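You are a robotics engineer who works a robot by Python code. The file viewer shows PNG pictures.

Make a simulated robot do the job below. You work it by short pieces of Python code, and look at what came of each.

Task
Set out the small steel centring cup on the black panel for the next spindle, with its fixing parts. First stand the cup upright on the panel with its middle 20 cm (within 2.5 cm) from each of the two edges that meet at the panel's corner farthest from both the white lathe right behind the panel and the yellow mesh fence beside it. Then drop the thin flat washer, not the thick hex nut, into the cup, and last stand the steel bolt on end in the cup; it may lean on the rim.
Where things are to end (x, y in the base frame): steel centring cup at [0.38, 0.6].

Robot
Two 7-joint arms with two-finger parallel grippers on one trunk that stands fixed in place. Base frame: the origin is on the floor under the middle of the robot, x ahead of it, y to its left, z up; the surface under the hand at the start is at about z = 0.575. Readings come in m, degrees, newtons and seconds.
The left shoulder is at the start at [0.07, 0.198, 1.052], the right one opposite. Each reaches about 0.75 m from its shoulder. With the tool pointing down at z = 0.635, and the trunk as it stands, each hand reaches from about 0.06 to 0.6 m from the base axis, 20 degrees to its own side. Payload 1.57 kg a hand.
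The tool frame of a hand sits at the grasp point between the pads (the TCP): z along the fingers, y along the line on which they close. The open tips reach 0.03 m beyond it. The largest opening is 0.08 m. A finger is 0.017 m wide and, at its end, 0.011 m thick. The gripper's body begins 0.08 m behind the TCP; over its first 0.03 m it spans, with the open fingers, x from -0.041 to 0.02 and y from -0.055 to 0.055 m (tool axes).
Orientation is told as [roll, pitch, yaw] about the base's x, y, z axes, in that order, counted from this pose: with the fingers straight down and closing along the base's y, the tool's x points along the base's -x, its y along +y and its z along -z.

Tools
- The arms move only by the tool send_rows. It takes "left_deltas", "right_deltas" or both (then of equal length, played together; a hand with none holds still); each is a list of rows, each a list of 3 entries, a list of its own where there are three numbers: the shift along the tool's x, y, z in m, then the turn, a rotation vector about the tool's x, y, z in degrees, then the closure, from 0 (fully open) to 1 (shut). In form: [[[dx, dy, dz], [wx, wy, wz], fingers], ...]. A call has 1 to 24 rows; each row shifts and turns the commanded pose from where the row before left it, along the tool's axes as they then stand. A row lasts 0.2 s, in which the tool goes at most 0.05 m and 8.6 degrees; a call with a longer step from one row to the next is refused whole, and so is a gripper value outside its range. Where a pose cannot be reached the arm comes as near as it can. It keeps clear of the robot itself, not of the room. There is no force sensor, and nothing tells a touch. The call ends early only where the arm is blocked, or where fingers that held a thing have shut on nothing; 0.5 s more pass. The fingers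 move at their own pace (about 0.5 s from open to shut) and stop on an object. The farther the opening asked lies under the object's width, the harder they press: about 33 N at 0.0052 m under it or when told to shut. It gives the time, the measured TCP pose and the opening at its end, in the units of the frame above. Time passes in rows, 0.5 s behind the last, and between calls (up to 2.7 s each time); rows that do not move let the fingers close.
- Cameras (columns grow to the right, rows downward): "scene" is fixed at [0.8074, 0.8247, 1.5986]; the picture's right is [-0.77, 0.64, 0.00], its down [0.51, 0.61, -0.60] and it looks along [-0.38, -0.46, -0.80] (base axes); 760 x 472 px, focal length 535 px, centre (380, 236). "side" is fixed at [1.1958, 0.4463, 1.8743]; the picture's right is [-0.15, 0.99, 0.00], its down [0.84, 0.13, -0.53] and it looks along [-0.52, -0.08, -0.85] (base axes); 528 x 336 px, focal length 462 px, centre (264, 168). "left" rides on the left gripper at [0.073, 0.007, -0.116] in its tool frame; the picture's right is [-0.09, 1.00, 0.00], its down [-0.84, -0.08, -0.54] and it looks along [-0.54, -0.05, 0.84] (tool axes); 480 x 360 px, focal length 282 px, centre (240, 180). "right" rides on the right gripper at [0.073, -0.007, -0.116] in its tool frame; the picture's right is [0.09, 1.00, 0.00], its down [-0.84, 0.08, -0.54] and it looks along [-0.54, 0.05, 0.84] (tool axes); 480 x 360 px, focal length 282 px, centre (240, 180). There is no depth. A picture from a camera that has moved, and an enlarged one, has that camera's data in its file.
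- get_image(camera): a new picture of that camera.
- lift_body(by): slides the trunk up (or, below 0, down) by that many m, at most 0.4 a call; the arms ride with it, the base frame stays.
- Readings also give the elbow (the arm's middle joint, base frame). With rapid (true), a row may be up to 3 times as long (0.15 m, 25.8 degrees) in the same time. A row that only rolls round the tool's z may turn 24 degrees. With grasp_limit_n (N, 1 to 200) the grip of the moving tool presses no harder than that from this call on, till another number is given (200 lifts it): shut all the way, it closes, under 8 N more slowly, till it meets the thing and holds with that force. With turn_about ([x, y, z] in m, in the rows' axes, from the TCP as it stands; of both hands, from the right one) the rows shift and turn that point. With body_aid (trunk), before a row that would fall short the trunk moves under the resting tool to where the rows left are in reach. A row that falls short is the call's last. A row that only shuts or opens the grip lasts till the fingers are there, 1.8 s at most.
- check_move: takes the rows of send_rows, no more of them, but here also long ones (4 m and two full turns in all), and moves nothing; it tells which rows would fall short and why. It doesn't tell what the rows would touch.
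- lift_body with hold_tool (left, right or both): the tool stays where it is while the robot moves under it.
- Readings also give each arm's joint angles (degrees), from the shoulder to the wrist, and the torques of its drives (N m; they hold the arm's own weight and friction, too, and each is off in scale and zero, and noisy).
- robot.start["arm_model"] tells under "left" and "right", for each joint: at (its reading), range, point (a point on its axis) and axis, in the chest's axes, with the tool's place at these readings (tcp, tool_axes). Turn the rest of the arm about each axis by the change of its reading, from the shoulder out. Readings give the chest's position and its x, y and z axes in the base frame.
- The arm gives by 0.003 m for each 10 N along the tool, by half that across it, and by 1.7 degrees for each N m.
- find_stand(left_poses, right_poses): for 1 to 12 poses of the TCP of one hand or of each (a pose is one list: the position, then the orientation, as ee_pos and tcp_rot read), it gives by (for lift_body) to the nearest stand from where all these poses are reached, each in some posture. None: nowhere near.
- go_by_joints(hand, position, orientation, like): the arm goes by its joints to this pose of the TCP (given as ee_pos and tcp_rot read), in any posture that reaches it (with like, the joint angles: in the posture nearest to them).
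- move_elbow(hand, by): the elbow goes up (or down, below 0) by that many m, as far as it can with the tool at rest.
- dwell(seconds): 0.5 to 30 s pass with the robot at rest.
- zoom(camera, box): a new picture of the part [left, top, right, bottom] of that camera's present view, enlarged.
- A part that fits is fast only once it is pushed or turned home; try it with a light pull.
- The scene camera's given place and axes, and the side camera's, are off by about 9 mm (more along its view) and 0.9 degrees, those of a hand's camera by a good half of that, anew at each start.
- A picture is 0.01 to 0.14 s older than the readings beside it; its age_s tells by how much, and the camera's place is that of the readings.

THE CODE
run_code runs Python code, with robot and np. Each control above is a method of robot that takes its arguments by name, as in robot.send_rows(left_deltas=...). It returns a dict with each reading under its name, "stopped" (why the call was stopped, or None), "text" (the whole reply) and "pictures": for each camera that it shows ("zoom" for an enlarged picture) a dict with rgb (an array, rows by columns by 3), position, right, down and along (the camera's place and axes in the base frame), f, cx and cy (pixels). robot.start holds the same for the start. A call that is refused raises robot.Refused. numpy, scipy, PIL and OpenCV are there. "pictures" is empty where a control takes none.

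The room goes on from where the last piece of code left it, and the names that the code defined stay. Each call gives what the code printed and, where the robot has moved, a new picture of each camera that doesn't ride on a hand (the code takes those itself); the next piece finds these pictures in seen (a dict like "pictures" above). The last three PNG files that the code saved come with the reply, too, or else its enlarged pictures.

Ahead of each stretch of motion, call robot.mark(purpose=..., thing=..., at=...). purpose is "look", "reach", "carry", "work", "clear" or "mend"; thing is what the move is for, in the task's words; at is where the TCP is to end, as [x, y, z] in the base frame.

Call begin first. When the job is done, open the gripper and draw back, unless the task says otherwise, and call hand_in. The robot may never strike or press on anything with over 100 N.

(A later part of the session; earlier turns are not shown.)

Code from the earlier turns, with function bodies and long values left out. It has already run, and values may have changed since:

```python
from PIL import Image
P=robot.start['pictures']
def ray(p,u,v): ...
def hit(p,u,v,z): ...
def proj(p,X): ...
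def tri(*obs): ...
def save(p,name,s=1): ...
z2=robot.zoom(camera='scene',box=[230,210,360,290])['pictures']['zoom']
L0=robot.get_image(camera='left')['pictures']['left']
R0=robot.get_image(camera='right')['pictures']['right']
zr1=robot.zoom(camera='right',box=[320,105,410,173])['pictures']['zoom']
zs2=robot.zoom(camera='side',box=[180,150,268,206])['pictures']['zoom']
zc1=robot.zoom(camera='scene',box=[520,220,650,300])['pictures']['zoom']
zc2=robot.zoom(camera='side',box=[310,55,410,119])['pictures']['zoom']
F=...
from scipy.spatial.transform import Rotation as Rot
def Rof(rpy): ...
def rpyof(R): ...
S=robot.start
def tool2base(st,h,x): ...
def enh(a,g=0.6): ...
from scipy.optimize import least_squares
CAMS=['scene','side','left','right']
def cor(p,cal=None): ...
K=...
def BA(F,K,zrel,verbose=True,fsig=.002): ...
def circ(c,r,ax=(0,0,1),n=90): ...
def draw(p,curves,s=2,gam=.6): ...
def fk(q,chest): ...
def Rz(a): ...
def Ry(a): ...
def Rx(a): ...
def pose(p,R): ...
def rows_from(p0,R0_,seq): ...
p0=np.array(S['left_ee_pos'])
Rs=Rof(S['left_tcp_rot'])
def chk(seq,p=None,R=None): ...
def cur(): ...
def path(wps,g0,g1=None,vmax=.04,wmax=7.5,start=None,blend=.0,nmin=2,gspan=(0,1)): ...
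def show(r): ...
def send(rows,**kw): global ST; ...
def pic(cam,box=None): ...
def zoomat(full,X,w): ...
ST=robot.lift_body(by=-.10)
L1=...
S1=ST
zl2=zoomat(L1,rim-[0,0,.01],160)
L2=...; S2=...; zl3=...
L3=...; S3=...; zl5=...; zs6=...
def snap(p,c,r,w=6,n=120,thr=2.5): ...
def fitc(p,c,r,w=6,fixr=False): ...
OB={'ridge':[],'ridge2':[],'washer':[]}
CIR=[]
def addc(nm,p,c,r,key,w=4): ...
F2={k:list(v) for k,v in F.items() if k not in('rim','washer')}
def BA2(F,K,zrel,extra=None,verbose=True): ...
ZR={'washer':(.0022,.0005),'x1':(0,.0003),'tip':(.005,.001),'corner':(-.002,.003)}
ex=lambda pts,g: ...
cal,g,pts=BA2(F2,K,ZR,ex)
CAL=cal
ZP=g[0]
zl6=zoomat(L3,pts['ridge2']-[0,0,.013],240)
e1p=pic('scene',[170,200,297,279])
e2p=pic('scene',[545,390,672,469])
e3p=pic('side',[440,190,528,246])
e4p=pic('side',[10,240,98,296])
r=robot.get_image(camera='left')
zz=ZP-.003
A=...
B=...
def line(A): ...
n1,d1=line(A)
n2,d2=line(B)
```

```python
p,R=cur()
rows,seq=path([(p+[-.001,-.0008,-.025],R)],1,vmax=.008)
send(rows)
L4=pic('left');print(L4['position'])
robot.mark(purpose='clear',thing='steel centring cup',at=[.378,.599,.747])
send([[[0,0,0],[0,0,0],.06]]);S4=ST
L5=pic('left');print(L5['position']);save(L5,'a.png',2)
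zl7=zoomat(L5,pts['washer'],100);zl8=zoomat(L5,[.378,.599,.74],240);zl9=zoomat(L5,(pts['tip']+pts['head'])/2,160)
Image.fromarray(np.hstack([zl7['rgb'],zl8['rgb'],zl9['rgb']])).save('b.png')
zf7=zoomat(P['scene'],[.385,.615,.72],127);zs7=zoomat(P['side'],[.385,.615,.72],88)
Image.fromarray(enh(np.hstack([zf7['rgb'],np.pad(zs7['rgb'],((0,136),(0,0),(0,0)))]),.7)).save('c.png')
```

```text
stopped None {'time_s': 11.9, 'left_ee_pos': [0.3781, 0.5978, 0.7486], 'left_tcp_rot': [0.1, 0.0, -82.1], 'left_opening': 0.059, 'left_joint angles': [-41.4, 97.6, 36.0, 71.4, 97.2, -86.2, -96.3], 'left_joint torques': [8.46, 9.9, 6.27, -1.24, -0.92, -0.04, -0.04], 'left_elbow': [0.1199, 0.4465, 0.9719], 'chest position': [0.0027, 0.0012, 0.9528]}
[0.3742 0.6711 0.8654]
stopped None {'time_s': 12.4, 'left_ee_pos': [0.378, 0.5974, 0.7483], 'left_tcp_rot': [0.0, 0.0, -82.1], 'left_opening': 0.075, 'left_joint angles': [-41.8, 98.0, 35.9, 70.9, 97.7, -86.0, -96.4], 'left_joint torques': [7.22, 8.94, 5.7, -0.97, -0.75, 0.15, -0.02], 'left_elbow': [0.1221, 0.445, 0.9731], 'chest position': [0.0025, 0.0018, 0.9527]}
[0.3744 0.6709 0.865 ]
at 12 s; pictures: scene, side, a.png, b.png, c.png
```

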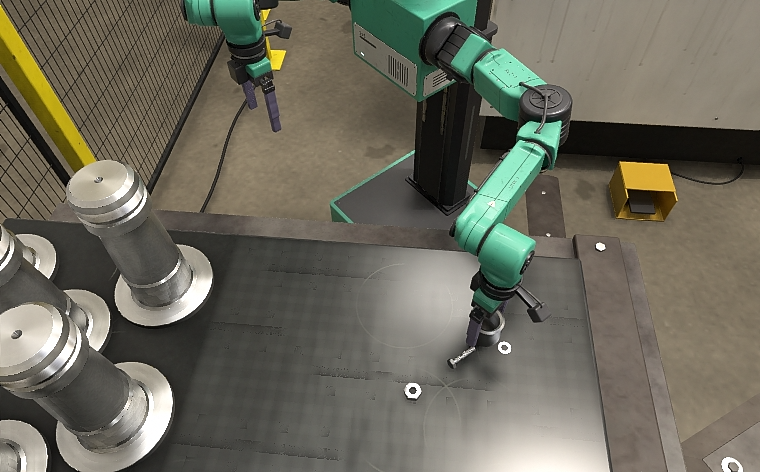

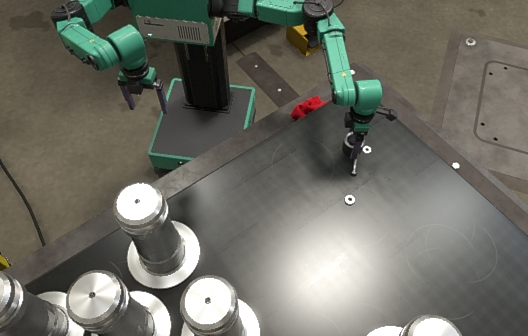

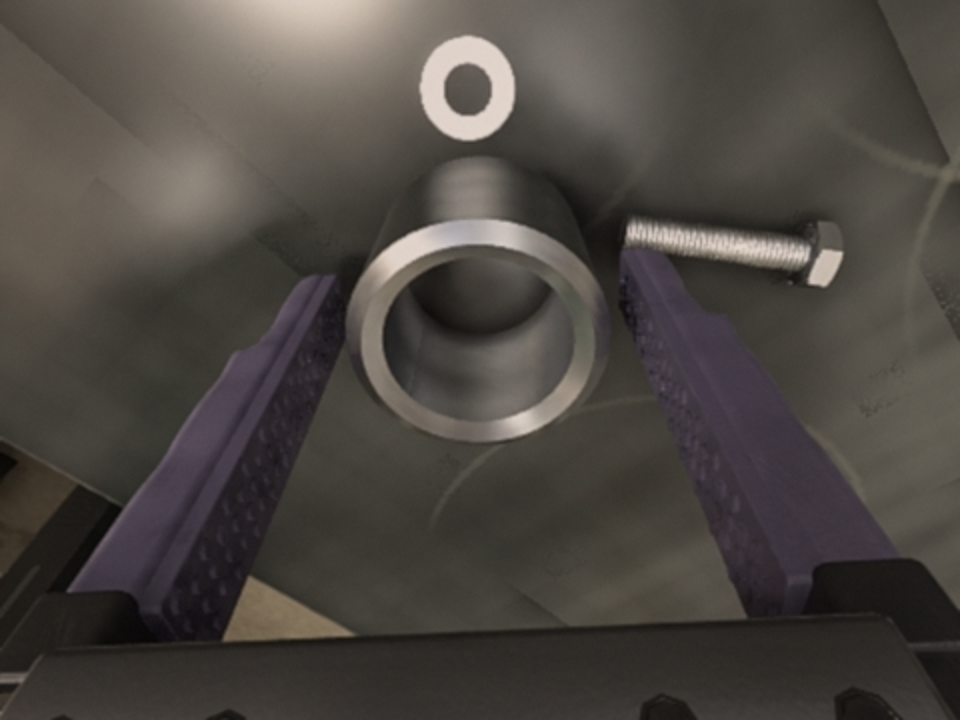

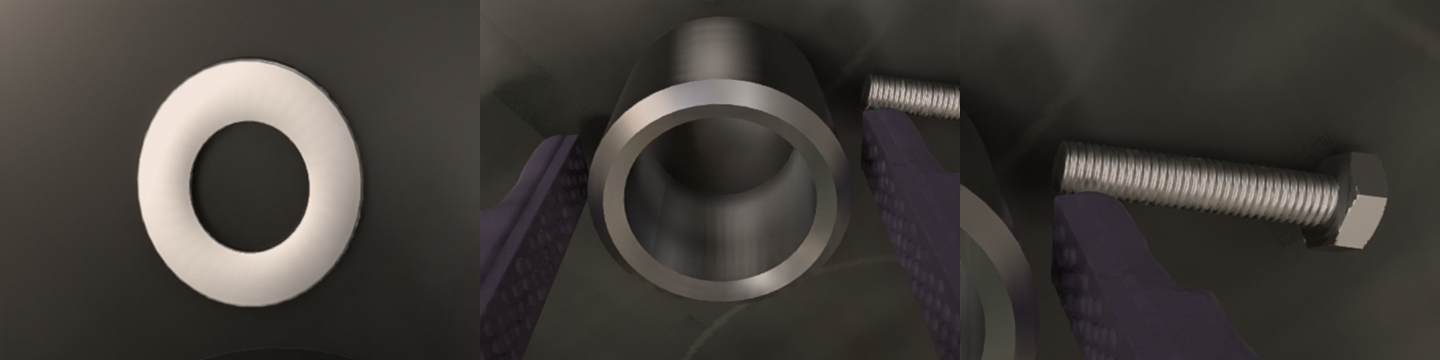

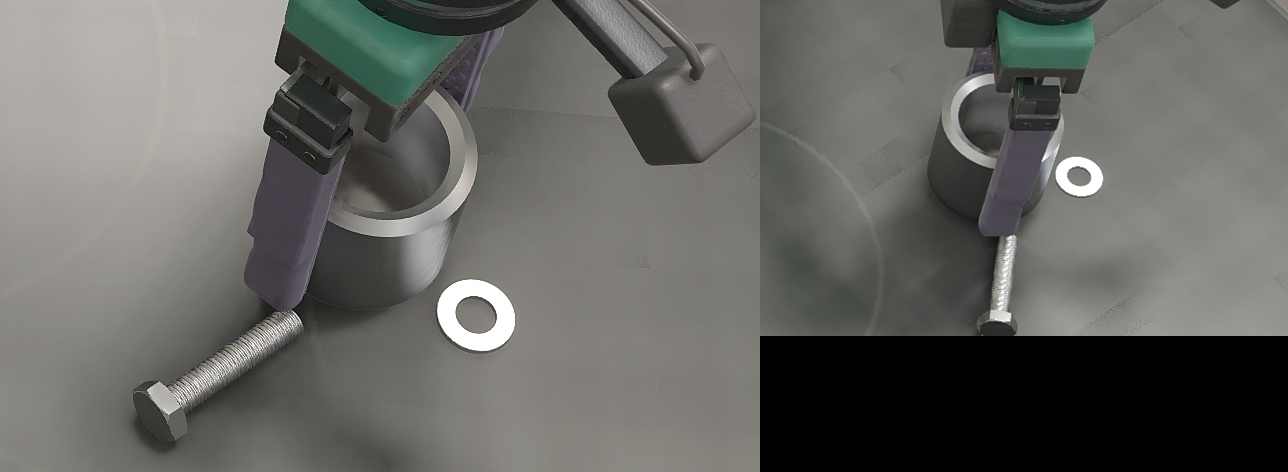

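```python
addc('washer',zl7,hit(cor(zl7),250,187,.7005),.0118,1,5)
addc('cup',zl8,hit(cor(zl8),240,208,.752),.026,0,6)
addc('cup',zs7,[.378,.598,.752],.026,0,3)
F2['x1'].append((L5,474,86))
ex=lambda pts,g:[(pts['ridge'][2]-pts['ridge_g'][2])/.0002,(pts['ridge'][2]-pts['cup'][2])/.0005]+list((pts['ridge'][:2]-pts['ridge_g'][:2])/.001)
cal,g,pts=BA2(F2,K,ZR,ex);CAL=cal;ZP=g[0]
W=pts['washer'].copy();C=pts['cup'].copy();print(W-C,np.degrees(np.arctan2(*(W-C)[1::-1])))
Rw=Rof([0,2.5,-82])
def tipat(X,R): return np.array(X)-R[:,2]*.03
p,R=cur()
pw=tipat([W[0],W[1]+.0005,ZP+.010],Rw)
mid=tipat([W[0]+.001,W[1]-.006,ZP+.020],Rw)
rows,seq=path([(mid,Rw),(pw,Rw)],.06,.52,vmax=.015,gspan=(.6,1))
for s in seq: print(s[0]+s[1][:,2]*.03,round(s[2],2))
print(robot.check_move(left_deltas=rows)['text'])
```

```text
washer left [0.3732 0.6445 0.7005] 0.01196 112 4e-05
cup left [0.3782 0.5974 0.752 ] 0.02626 117 5e-05
cup side [0.3781 0.5984 0.752 ] 0.02603 78 7e-05
scene [-0.  0.]; side [-0. -0.]; nut [0.5581 0.6006 0.7104]
scene [-0.1  0. ]; side [0.3 1.1]; left [ 0.3 -1.4]; left [0.2 0.5]; tip [0.4186 0.6109 0.7051]
scene [-0.   0.1]; side [-0.1 -0.1]; head [0.4738 0.6072 0.7078]
scene [-0.3  0.4]; side [ 0.1 -0.9]; corner [0.1031 0.6085 0.696 ]
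scene [ 0. -0.]; side [0. 0.]; hex [-0.0265  0.5925  0.6101]
scene [-0.   0.1]; side [-0.1 -0.2]; sp1 [0.7948 0.1228 1.0117]
scene [-0.   0.1]; side [-0.1 -0.1]; sp2 [0.9752 0.312  1.0101]
scene [-0.1  0. ]; side [-0.  -0.2]; left [ 1.7 -0.5]; left [0.4 0.2]; left [-0.2  0.2]; x1 [0.5052 0.6294 0.6994]
scene [-0.  0.]; side [0.1 0. ]; right [ 0. -0.]; left [-0.  0.]; ridge [0.5565 0.2311 0.7521]
left [-0.  0.]; ridge_g [0.5566 0.2323 0.7521]
side [-0.  -0.1]; left [ 0. -0.]; ridge2 [0.3791 0.5995 0.7761]
scene [ 0. -0.]; scene [ 0. -0.]; side [-0.   0.2]; left [-0.1  0.1]; left [-0. -0.]; left [-0.  0.]; washer [0.3729 0.6449 0.7018]
left [ 0. -0.]; side [-0.  -0.1]; cup [0.3779 0.5983 0.7523]
scene [  7.    5.  -15.6] [ 0.08 -0.86  0.16] -0.0014
side [2.1 4.9 5.4] [-0.04  0.09 -0.12] -0.0016
left [2.2 0.8 6.5] [-0.4  -0.61 -0.1 ] 0.0045
right [ 1.9 -0.2  6.7] [ 0.15  0.46 -0.15] -0.0012
[0.2851 0.4117 1.1502] [-0.1  0.   0.2] [-0.05 -0.09 -0.02]
[0.3744 0.6709 0.865 ] [-0.2 -0.4  0.5] [ 0.04 -0.04 -0.02]
[0.3747 0.6717 0.8871] [ 0.4 -0.  -0.6] [0.04 0.07 0.03]
[0.3881 0.0187 1.1304] [ 0.1 -0.1 -0.1] [ 0.03  0.06 -0.01]
[0.5042 0.2812 0.9193] [-0.2  0.3 -0.1] [-0.04 -0.03 -0.01]
[0.5052 0.2841 0.8636] [-0.2  0.2  0. ] [-0.02 -0.03 -0.  ]
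g [ 0.6995  0.0009 -0.     -0.0004  0.026   0.0118] [0.0014 0.0002 0.0001 0.001  0.0001 0.0001] cost 25.42805241408663
[-0.005   0.0466 -0.0505] 96.1039393335973
[0.3774 0.605  0.7187] 0.06
[0.376  0.62   0.7193] 0.06
[0.3745 0.6343 0.7195] 0.12
[0.3734 0.6427 0.7157] 0.4
[0.3729 0.6454 0.7095] 0.52
every row is in reach
at 12 s; pictures: scene, side
```

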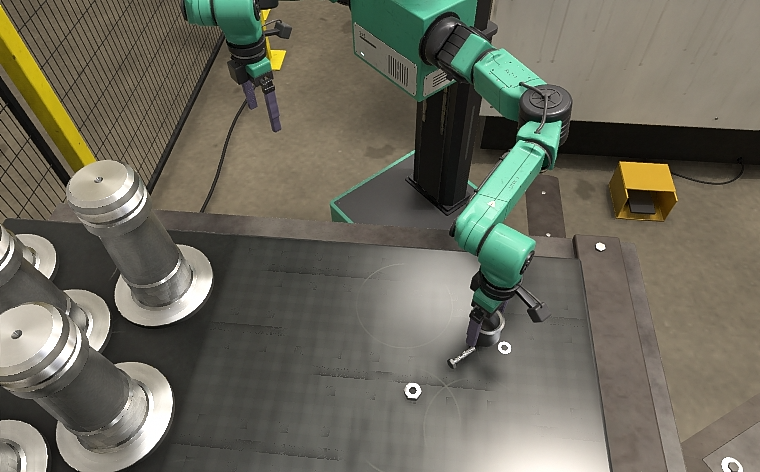

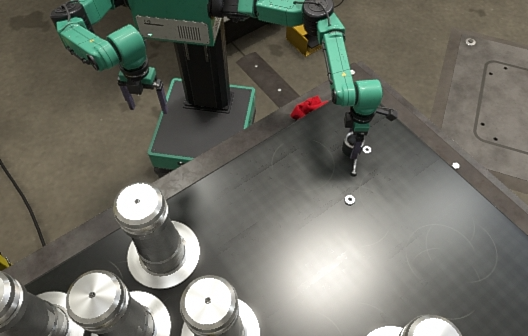

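```python
robot.mark(purpose='reach',thing='thin flat washer',at=tipat([W[0],W[1],ZP+.0005],Rw).tolist())
send(rows);S5=ST
L6=pic('left');print(L6['position'])
zl10=zoomat(L6,W+[0,0,.003],120)
zf8=zoomat(P['scene'],W+[0,0,.02],127);zs8=zoomat(P['side'],W+[0,0,.02],88)
def tipbox(st,op=None):
    o=(op or st['left_opening'])/2
    return np.array([tool2base(st,'left',[x,s*y,.03]) for s in (-1,1) for y in (o+.0009,o+.011) for x in np.linspace(-.0085,.0085,9)])
save(L6,'a.png',2)
Image.fromarray(draw(zl10,[circ(W,.0118),tipbox(ST)])).save('b.png')
Image.fromarray(np.hstack([draw(zf8,[tipbox(ST)])[200:872,400:1100],draw(zs8,[tipbox(ST)])[:,200:850]])).save('c.png')
```

```text
stopped None {'time_s': 13.9, 'left_ee_pos': [0.3727, 0.6455, 0.739], 'left_tcp_rot': [-0.1, 2.6, -82.2], 'left_opening': 0.0383, 'left_joint angles': [-54.5, 107.2, 35.8, 52.8, 107.6, -79.5, -108.2], 'left_joint torques': [7.55, 7.83, 4.36, -2.21, -0.67, 0.14, 0.0], 'left_elbow': [0.1569, 0.4305, 0.9855], 'chest position': [0.0024, 0.0019, 0.9526]}
[0.3703 0.712  0.8582]
at 14 s; pictures: scene, side, a.png, b.png, c.png
```

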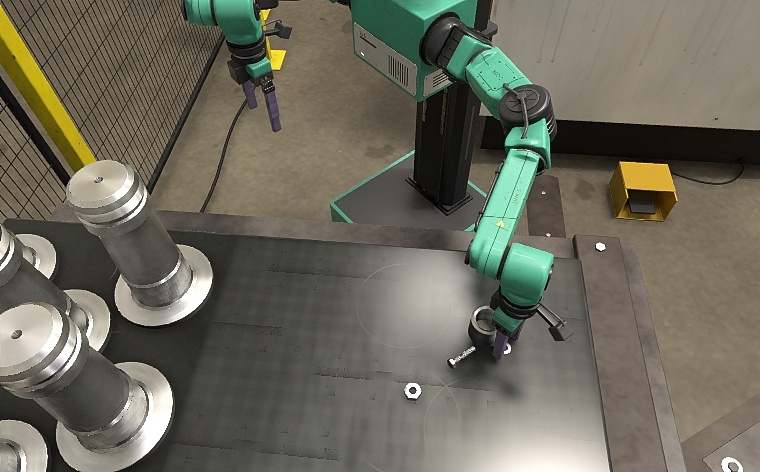

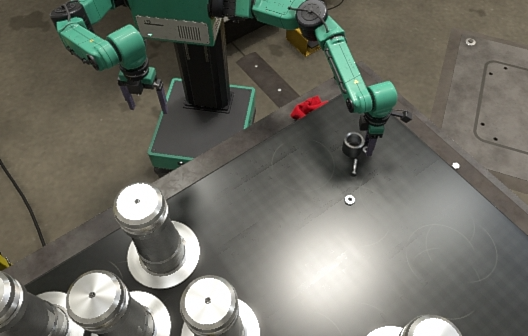

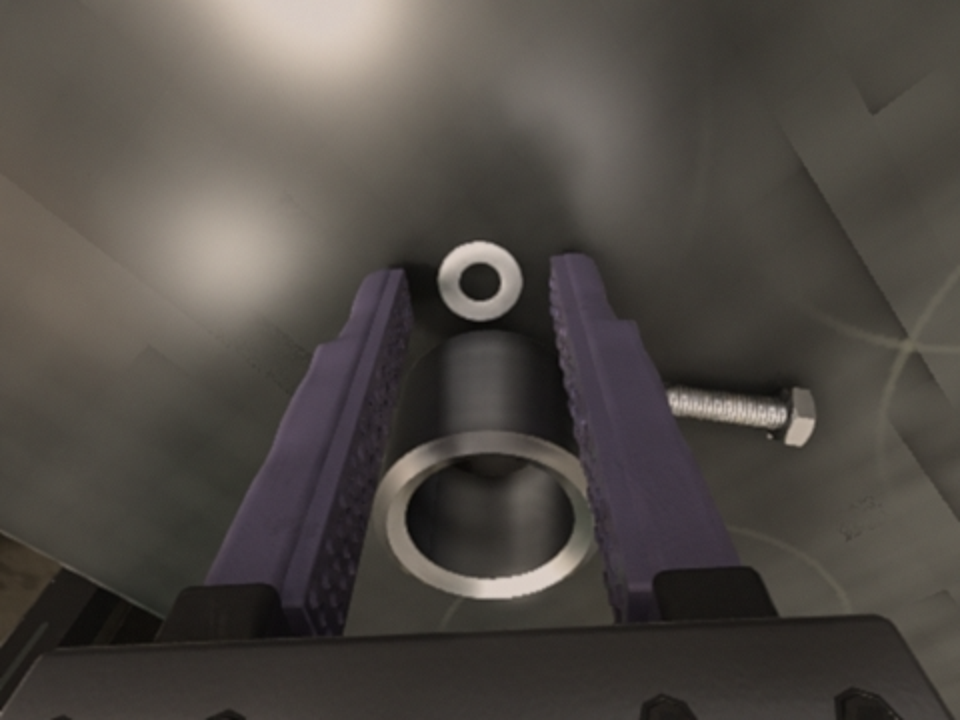

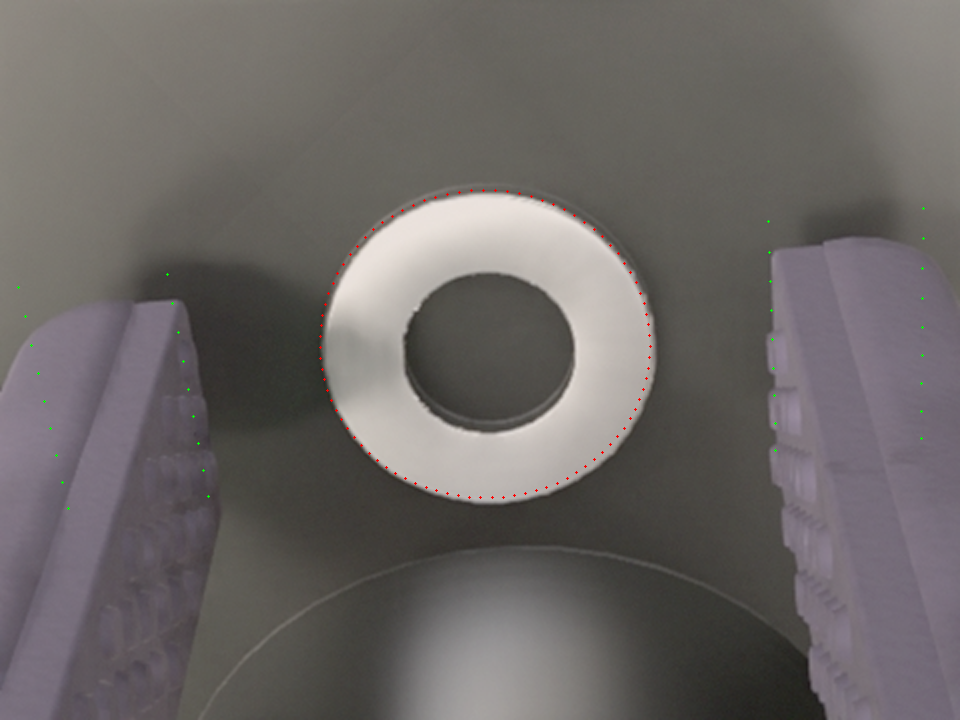

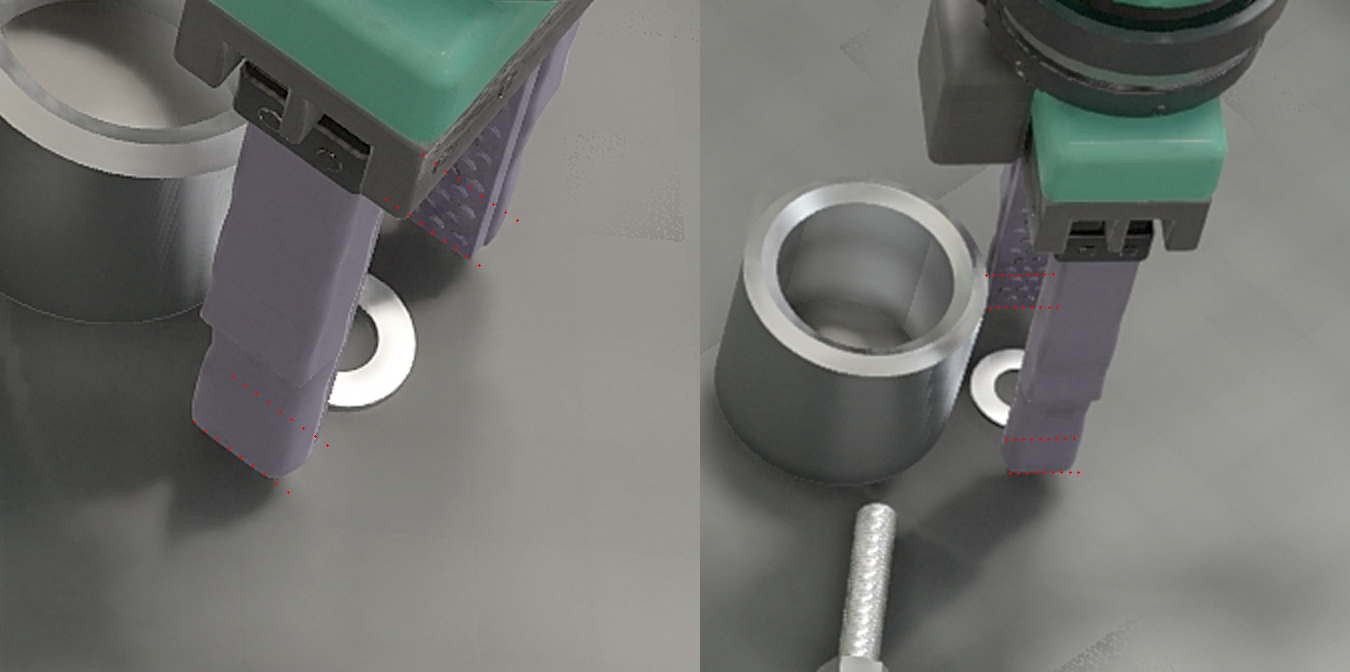

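```python
Mc=lambda p:np.array([p['right'],p['down'],p['along']]).T
Pl=P['left'];tc=Rs.T@(Pl['position']-p0);Rc=Rs.T@Mc(Pl);print(tc,Rc)
def tcp_of(p):
    R=Rot.from_matrix(Mc(p)@Rc.T).as_matrix();return p['position']-R@tc,R
def st_of(p,op):
    t,R=tcp_of(p);return {'left_ee_pos':t,'left_tcp_rot':rpyof(R),'left_opening':op}
for p,st in ((L1,S1),(L2,S2),(L3,S3),(L5,S4),(L6,S5)): print(tcp_of(p)[0],rpyof(tcp_of(p)[1]),st['left_ee_pos'],st['left_tcp_rot'])
addc('washer',zl10,hit(cor(zl10),244.5,177,.7018),.0118,1,4)
zl11=zoomat(L6,C,160);addc('cup',zl11,C,.026,0,8)
addc('cup',zs8,C,.026,0,3);addc('cup',zf8,C,.026,0,3)
F2['x1'].append((L6,454,172.5))
s6=st_of(L6,.0383)
K2=K+[(zl10,90.5,149.5,s6,'left',1,-1),(zl10,386,125.5,s6,'left',1,1)]
ex2=lambda pts,g:ex(pts,g)
cal,g,pts=BA2(F2,K2,ZR,ex2);CAL=cal;ZP=g[0];W=pts['washer'].copy();C=pts['cup'].copy()
t,R=tcp_of(L6)
nm,p,u,v,ra,_=[c for c in CIR if c[1] is zl10][0];o,d=ray(cor(p),u,v)
for rr in (g[5],.0118,.0119): print(rr,o+d*rr/ra-(t+R[:,2]*.03))
print(hit(cor(zl10),321/2,350/2,W[2]-.0003)-hit(cor(zl10),656/2,345/2,W[2]-.0003))
```

```text
[ 0.0738  0.0064 -0.1173] [[-0.0928 -0.8372 -0.5389]
 [ 0.9956 -0.078  -0.0504]
 [ 0.0002 -0.5413  0.8409]]
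[0.5566 0.2291 0.8019] [  0.1984   0.0707 -40.1984] [0.5558, 0.2293, 0.8034] [0.2, 0.2, -40.2]
[0.5578 0.2317 0.7465] [ -0.1451  -0.0932 -39.6962] [0.5581, 0.2324, 0.7473] [-0.1, -0.1, -39.7]
[0.3788 0.5975 0.77  ] [  0.1231  -0.1264 -82.0975] [0.3793, 0.6004, 0.7732] [0.1, -0.1, -82.1]
[0.3783 0.5966 0.7479] [  0.0644  -0.1645 -82.1749] [0.378, 0.5974, 0.7483] [0.0, 0.0, -82.1]
[0.3734 0.6434 0.7377] [  0.0398   2.5976 -82.1481] [0.3727, 0.6455, 0.739] [-0.1, 2.6, -82.2]
washer left [0.3732 0.6446 0.7018] 0.01186 120 3e-05
cup left [0.3781 0.5987 0.7523] 0.02572 114 6e-05
cup side [0.378  0.5984 0.7523] 0.02603 117 6e-05
cup scene [0.3782 0.5985 0.7523] 0.02605 77 4e-05
scene [-0.   0.1]; side [-0.1 -0.1]; nut [0.558  0.6005 0.7102]
scene [-0.1  0.1]; side [0.4 1. ]; left [ 0.2 -1.4]; left [0.2 0.5]; tip [0.4188 0.6108 0.7052]
scene [-0.   0.1]; side [-0.1 -0.2]; head [0.4738 0.607  0.7077]
scene [-0.3  0.4]; side [ 0.1 -0.9]; corner [0.1035 0.6084 0.6961]
scene [ 0. -0.]; side [0.  0.1]; hex [-0.0258  0.5925  0.6103]
scene [-0.1  0.2]; side [-0.1 -0.3]; sp1 [0.7946 0.1227 1.0116]
scene [-0.   0.1]; side [-0.1 -0.3]; sp2 [0.9749 0.3118 1.0099]
scene [-0.   0.1]; side [-0.  -0.3]; left [ 1.4 -0.8]; left [0.2 0.2]; left [-0.2  0.3]; left [ 0.4 -0. ]; x1 [0.5052 0.6293 0.6995]
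scene [0. 0.]; side [0.1 0. ]; right [ 0. -0.]; left [-0.  0.]; ridge [0.5565 0.231  0.7521]
left [-0.  0.]; ridge_g [0.5566 0.2323 0.7521]
side [-0.  -0.1]; left [ 0. -0.]; ridge2 [0.3793 0.5994 0.776 ]
scene [-0. -0.]; scene [0. 0.]; side [0.  0.1]; left [-0.1  0.1]; left [-0. -0.]; left [-0.  0.]; left [-0. -0.]; washer [0.373  0.6448 0.7019]
left [ 0.  -0.1]; side [-0.  0.]; left [-0.  0.]; side [-0.1  0. ]; scene [ 0.  -0.1]; cup [0.378  0.5982 0.7521]
scene [  7.4   4.4 -14.4] [ 0.05 -0.89  0.17] -0.0023
side [1.9 4.7 6.1] [-0.05  0.1  -0.1 ] -0.0018
left [2.2 0.4 6.4] [-0.53 -0.6  -0.12] 0.0044
right [ 1.9 -0.2  6.8] [ 0.14  0.45 -0.15] -0.0012
[0.2851 0.4117 1.1502] [-0.1 -0.1  0.2] [-0.02 -0.09 -0.03]
[0.3703 0.712  0.8582] [-0.2 -0.1 -0.4] [-0.02 -0.   -0.01]
[0.3744 0.6709 0.865 ] [-0.1 -0.4  0.7] [ 0.02 -0.03 -0.02]
[0.3747 0.6717 0.8871] [ 0.5  0.  -0.5] [0.03 0.08 0.04]
[0.3881 0.0187 1.1304] [ 0.1 -0.1 -0.1] [ 0.03  0.06 -0.01]
[0.5042 0.2812 0.9193] [-0.2  0.3 -0. ] [-0.05 -0.04 -0.01]
[0.5052 0.2841 0.8636] [-0.2  0.2  0.1] [-0.02 -0.03 -0.  ]
g [ 0.6996  0.0009 -0.     -0.0003  0.026   0.0118] [0.0013 0.0002 0.0001 0.001  0.0001 0.0001] cost 29.409669215074633
0.011797457656569374 [ 0.0001  0.0003 -0.005 ]
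0.0118 [ 0.0001  0.0003 -0.0051]
0.0119 [ 0.0001 -0.0003 -0.0063]
[-0.0239 -0.0015  0.    ]
at 14 s; pictures: 096_zoom.png
```

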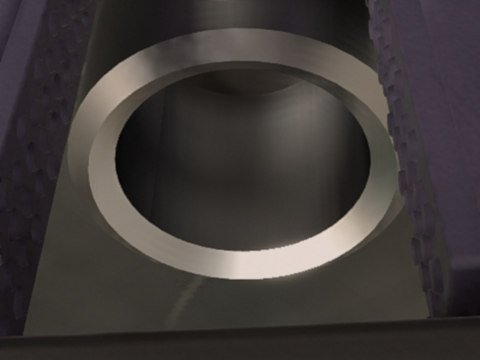

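```python
T=[Rof(st['left_tcp_rot']).T@(p['position']-np.array(st['left_ee_pos'])) for p,st in ((Pl,S),(L1,S1),(L2,S2),(L3,S3),(L5,S4),(L6,S5))];print(np.array(T),np.mean(T,0))
tc=np.array([.0729,.0068,-.116])
s0=st_of(L0,.0801);s6=st_of(L6,.0383)
Rr=Rof(S['right_tcp_rot']);s0['right_ee_pos']=R0['position']-Rr@(tc*[1,-1,1]);s0['right_tcp_rot']=S['right_tcp_rot'];s0['right_opening']=.0801
K2=[(k[0],k[1],k[2],s0 if k[0]['cam']==k[4] else k[3])+k[4:] for k in K]+[(zl10,90.5,149.5,s6,'left',1,-1),(zl10,386,125.5,s6,'left',1,1)]
ex2=lambda pts,g:ex(pts,g)+[g[3]/.0003]
cal,g,pts=BA2(F2,K2,ZR,ex2);CAL=cal;ZP=g[0];W=pts['washer'].copy();C=pts['cup'].copy()
t,R=tcp_of(L6);print(t)
nm,p,u,v,ra,_=[c for c in CIR if c[1] is zl10][0];o,d=ray(cor(p),u,v)
for rr in (g[5],.0118,.0119): print(rr,o+d*rr/ra-(t+R[:,2]*.03))
```

```text
[[ 0.0738  0.0064 -0.1173]
 [ 0.0733  0.0067 -0.1156]
 [ 0.0735  0.0058 -0.1164]
 [ 0.0711  0.0054 -0.114 ]
 [ 0.0733  0.0065 -0.1167]
 [ 0.0715  0.0064 -0.1161]] [ 0.0728  0.0062 -0.116 ]
scene [-0.   0.1]; side [-0.  -0.1]; nut [0.5577 0.6005 0.7098]
scene [-0.2  0.1]; side [0.4 1. ]; left [ 0.2 -1.4]; left [0.2 0.5]; tip [0.4184 0.6109 0.7048]
scene [-0.   0.1]; side [-0.1 -0.2]; head [0.4734 0.6071 0.7073]
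scene [-0.3  0.4]; side [ 0.1 -0.9]; corner [0.1027 0.6086 0.6957]
scene [ 0. -0.]; side [0. 0.]; hex [-0.0269  0.5928  0.6099]
scene [-0.1  0.2]; side [-0.1 -0.3]; sp1 [0.7944 0.1226 1.0111]
scene [-0.   0.1]; side [-0.1 -0.2]; sp2 [0.9747 0.3116 1.0092]
scene [-0.   0.1]; side [ 0.  -0.3]; left [ 1.4 -0.8]; left [0.2 0.2]; left [-0.2  0.3]; left [ 0.4 -0. ]; x1 [0.5049 0.6295 0.6991]
scene [ 0. -0.]; side [0.1 0. ]; right [0. 0.]; left [-0.  0.]; ridge [0.5561 0.231  0.7516]
left [-0.  0.]; ridge_g [0.5561 0.2322 0.7516]
side [-0.  -0.1]; left [ 0.1 -0. ]; ridge2 [0.3788 0.5995 0.7756]
scene [0. 0.]; scene [0. 0.]; side [0.  0.1]; left [-0.1  0.1]; left [-0. -0.]; left [-0.  0.]; left [-0. -0.]; washer [0.3726 0.6449 0.7015]
left [ 0.  -0.1]; side [-0.  0.]; left [0. 0.]; side [-0.1  0. ]; scene [ 0.  -0.1]; cup [0.3776 0.5983 0.7517]
scene [  6.8   4.6 -13.5] [ 0.05 -0.83  0.15] -0.0032
side [1.4 5.5 7.4] [-0.01  0.13 -0.11] -0.0025
left [1.8 0.  6.7] [-0.54 -0.61 -0.13] 0.0022
right [ 2.  -2.3  8.3] [ 0.04  0.53 -0.11] -0.0001
[0.2851 0.4117 1.1502] [-0.1 -0.1  0.2] [-0.01 -0.07 -0.03]
[0.3703 0.712  0.8582] [-0.1 -0.1 -0.3] [-0.02 -0.   -0.01]
[0.3744 0.6709 0.865 ] [-0.  -0.4  0.8] [ 0.02 -0.03 -0.02]
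[0.3747 0.6717 0.8871] [ 0.5  0.1 -0.5] [0.02 0.07 0.04]
[0.3881 0.0187 1.1304] [ 0.1  0.  -0.1] [-0.01  0.06  0.01]
[0.5042 0.2812 0.9193] [-0.1  0.2  0. ] [-0.04 -0.02 -0.  ]
[0.5052 0.2841 0.8636] [-0.2  0.1  0.1] [-0.02 -0.02 -0.  ]
g [ 0.6992  0.0007 -0.0001 -0.      0.026   0.0118] [0.001  0.0002 0.0001 0.0003 0.0001 0.0001] cost 29.702401223153807
[0.3729 0.6441 0.739 ]
0.011790901701738262 [ 0.0001 -0.0003 -0.0067]
0.0118 [ 0.0001 -0.0003 -0.0068]
0.0119 [ 0.0001 -0.0009 -0.0081]
at 14 s; pictures: none, as the robot has not moved
```

```python
t,R=tcp_of(L6)
rows,seq=path([(t+[0,0,-.0093],R)],.52,start=(t,R),vmax=.005)
rows.append([[0,0,0],[0,0,0],1])
send(rows,grasp_limit_n=14);S6=ST
L7=pic('left');print(tcp_of(L7)[0])
zl12=zoomat(L7,W,120)
zf9=zoomat(P['scene'],W+[0,0,.02],127);zs9=zoomat(P['side'],W+[0,0,.02],88)
Image.fromarray(draw(zl12,[])).save('b.png')
Image.fromarray(np.hstack([draw(zf9,[])[200:872,400:1100],draw(zs9,[])[:,200:850]])).save('c.png')
```

```text
stopped None {'time_s': 16.8, 'left_ee_pos': [0.3727, 0.645, 0.7302], 'left_tcp_rot': [-0.1, 2.5, -82.2], 'left_opening': 0.0227, 'left_joint angles': [-56.8, 107.5, 36.1, 52.0, 109.0, -78.2, -108.8], 'left_joint torques': [5.92, 5.39, 3.27, -2.71, -0.71, -0.05, -0.04], 'left_elbow': [0.1604, 0.4334, 0.9852], 'chest position': [0.0024, 0.0015, 0.9527]}
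[0.3716 0.6443 0.7309]
at 17 s; pictures: scene, side, b.png, c.png
```

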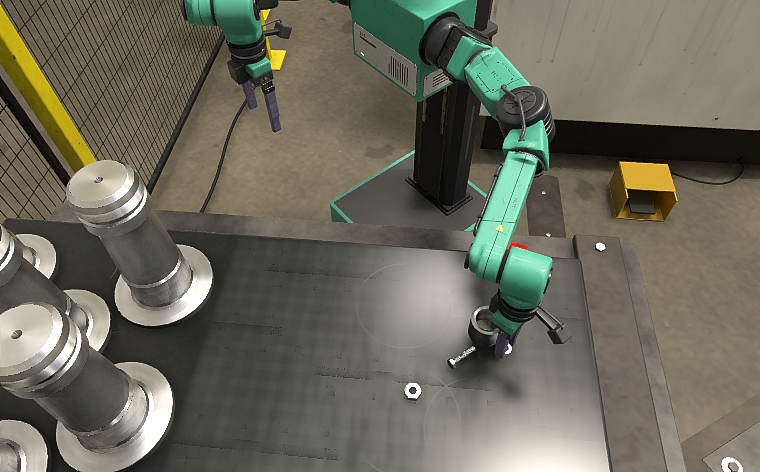

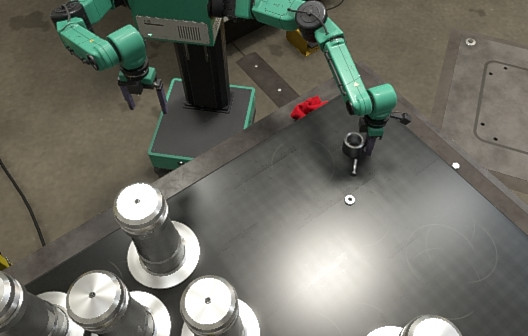

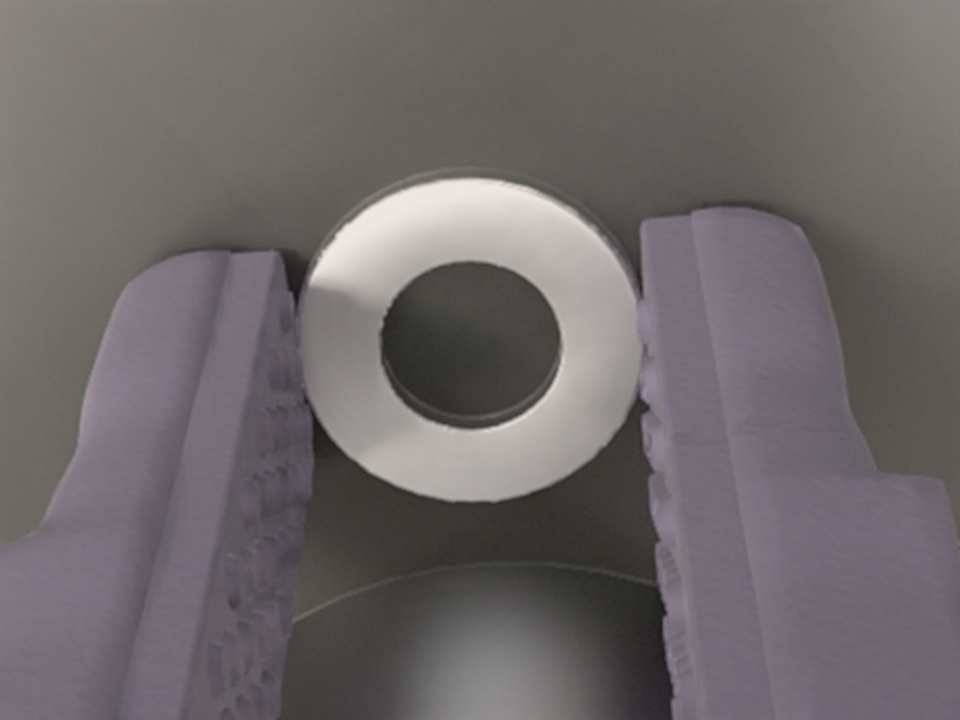

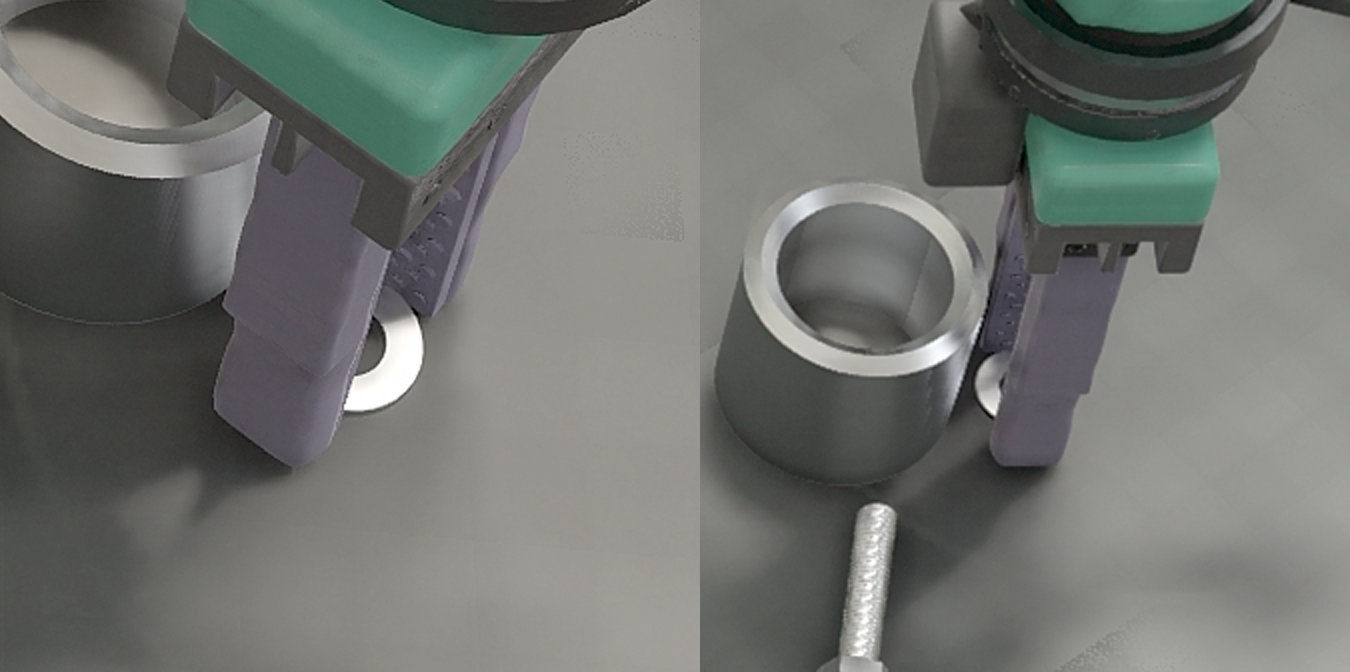

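```python
ZP=.700
t=(tcp_of(L7)[0]+cur()[0])/2;R=cur()[1]
wc=fitc(zl12,hit(cor(zl12),236,172,.7025),.0118,4)[0];wt=R.T@(wc-tcp_of(L7)[0]);print(wc,wt)
Rd=Rof([0,2.5,-50])
pd_=np.array([C[0],C[1],.7595])-Rd@np.array([wt[0],0,.028])
robot.mark(purpose='carry',thing='thin flat washer',at=pd_.tolist())
rows,seq=path([(t+[0,.001,.048],R),(t+[.0005,-.006,.064],Rof([0,2.5,-78])),(pd_,Rd)],1,start=(t,R),vmax=.02)
for s in seq: print(s[0]+s[1][:,2]*.03,rpyof(s[1]))
r=robot.check_move(left_deltas=rows);print(len(rows),r['text'])
if 'every row' in r['text']:
    send(rows);S7=ST
    L8=pic('left');print(tcp_of(L8)[0]);save(L8,'a.png',2)
    zl13=zoomat(L8,C,160)
    zf10=zoomat(P['scene'],C,127);zs10=zoomat(P['side'],C,88)
    Image.fromarray(draw(zl13,[circ(C,.026),circ(C+[0,0,.008],.012)])).save('b.png')
    Image.fromarray(np.hstack([draw(zf10,[])[200:872,400:1100],draw(zs10,[])[:,200:850]])).save('c.png')
```

```text
[0.3713 0.6463 0.7025] [0.0008 0.     0.0285]
[0.3719 0.6463 0.7079] [ -0.1   2.5 -82.2]
[0.3719 0.6468 0.7238] [ -0.1   2.5 -82.2]
[0.3719 0.6469 0.7424] [ -0.1   2.5 -82.2]
[0.3722 0.6424 0.7624] [ -0.0348   2.4998 -79.519 ]
[0.373  0.6333 0.7645] [  0.0664   2.4987 -73.8493]
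[0.3741 0.6235 0.764 ] [  0.1      2.491  -67.4745]
[0.3757 0.6125 0.7622] [  0.0788   2.4865 -60.1059]
[0.3773 0.6025 0.7593] [  0.0291   2.4927 -53.2756]
[0.378  0.5978 0.7575] [  0.    2.5 -50. ]
9 every row is in reach
stopped None {'time_s': 19.0, 'left_ee_pos': [0.3788, 0.5969, 0.7847], 'left_tcp_rot': [-0.1, 2.4, -50.1], 'left_opening': 0.0227, 'left_joint angles': [-30.5, 102.5, 26.1, 70.7, 99.6, -89.8, -63.5], 'left_joint torques': [6.92, 11.32, 5.74, -1.7, -0.68, -0.02, -0.06], 'left_elbow': [0.1253, 0.4386, 0.9967], 'chest position': [0.0033, 0.0005, 0.952]}
[0.3792 0.5973 0.7863]
at 19 s; pictures: scene, side, a.png, b.png, c.png
```

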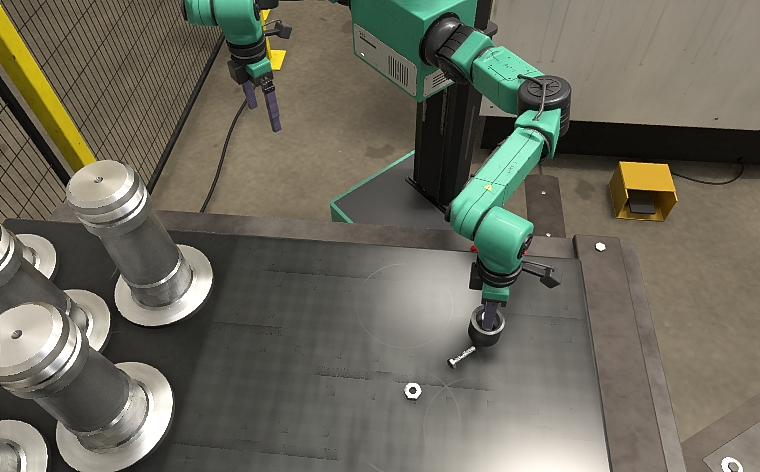

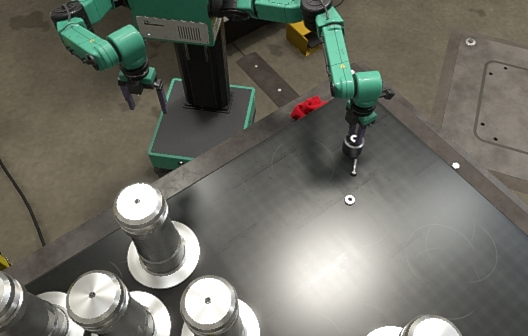

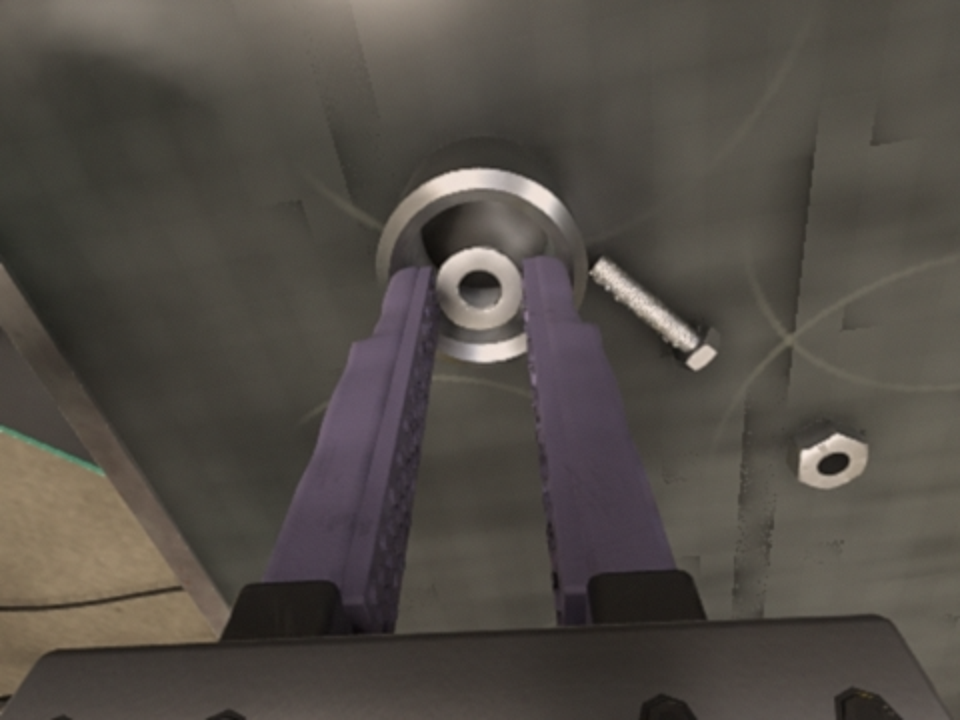

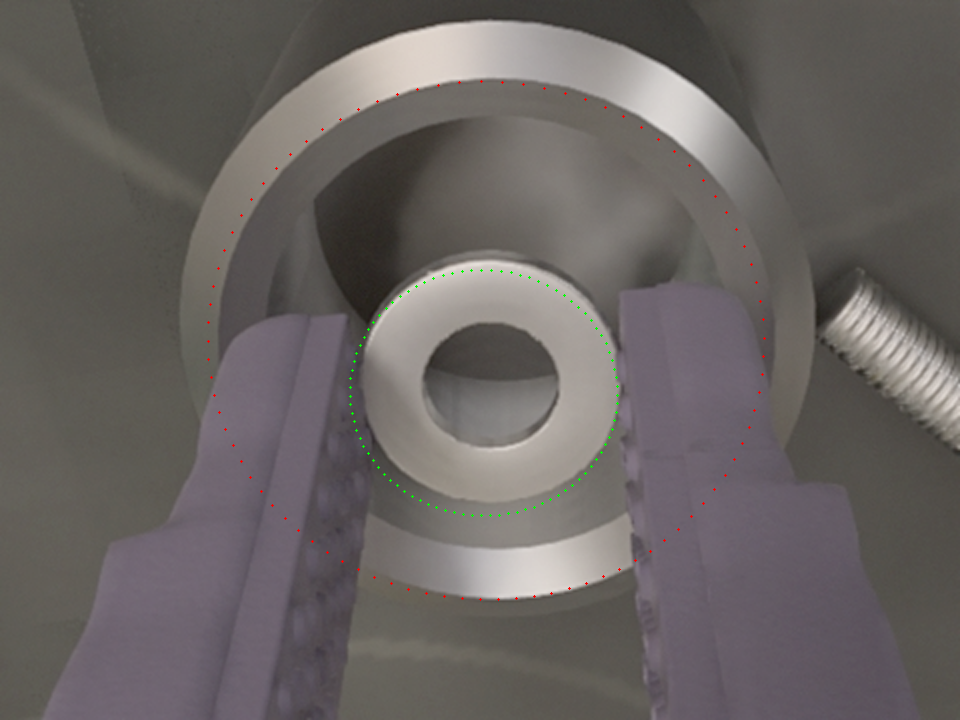

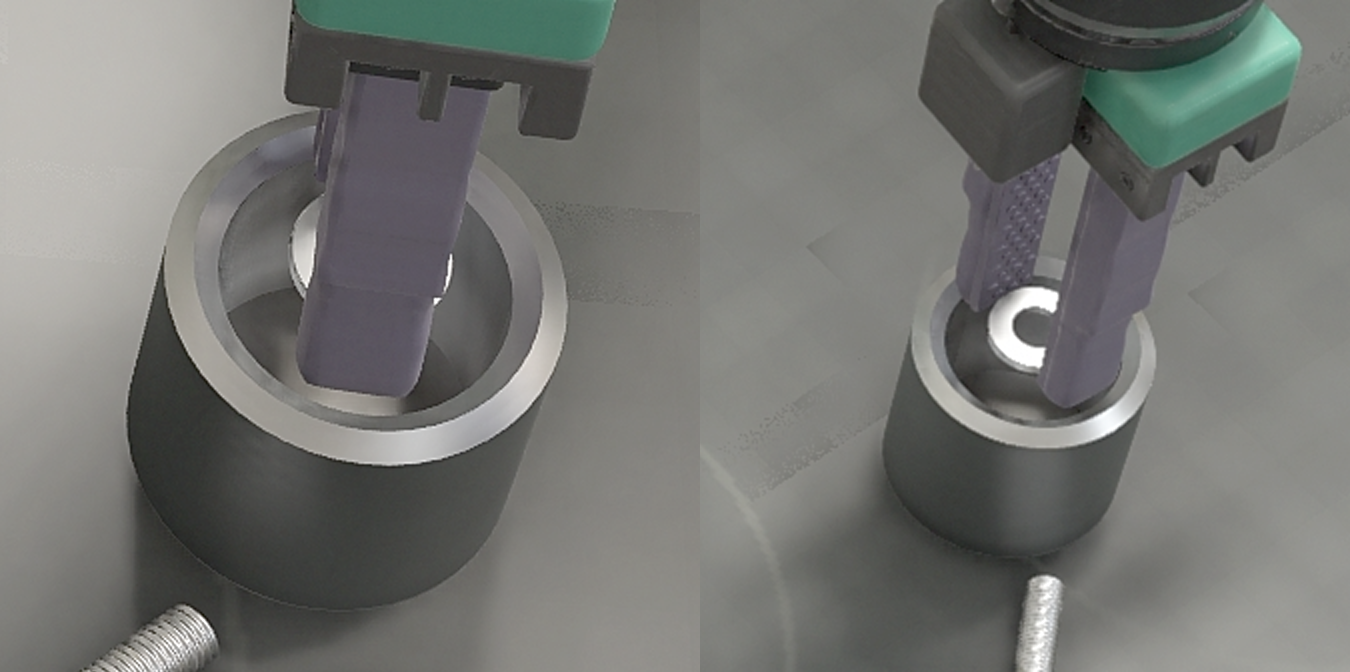

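```python
robot.mark(purpose='clear',thing='thin flat washer',at=pd_.tolist())
send([[[0,0,0],[0,0,0],.63]]);S8=ST
L9=pic('left');print(tcp_of(L9)[0])
zl14=zoomat(L9,C-[0,0,.01],160);zl15=zoomat(L9,(pts['tip']+pts['head'])/2,100)
zf11=zoomat(P['scene'],[.42,.605,.72],127);zs11=zoomat(P['side'],[.42,.605,.72],88)
Image.fromarray(draw(zl14,[circ(C,.026),circ([*C[:2],.706],.022)])).save('a.png')
Image.fromarray(draw(zl15,[np.array([pts['tip'],pts['head']])])).save('b.png')
Image.fromarray(np.hstack([draw(zf11,[])[150:822,350:1150],draw(zs11,[])[:,250:800]])).save('c.png')
```

```text
stopped None {'time_s': 20.1, 'left_ee_pos': [0.3788, 0.5965, 0.7848], 'left_tcp_rot': [0.1, 2.5, -50.0], 'left_opening': 0.0294, 'left_joint angles': [-29.9, 102.0, 25.9, 71.4, 99.0, -89.9, -63.1], 'left_joint torques': [7.22, 10.2, 5.46, -1.34, -0.69, 0.03, -0.01], 'left_elbow': [0.1243, 0.4415, 0.9949], 'chest position': [0.0033, 0.0004, 0.952]}
[0.3784 0.5968 0.7859]
at 20 s; pictures: scene, side, a.png, b.png, c.png
```

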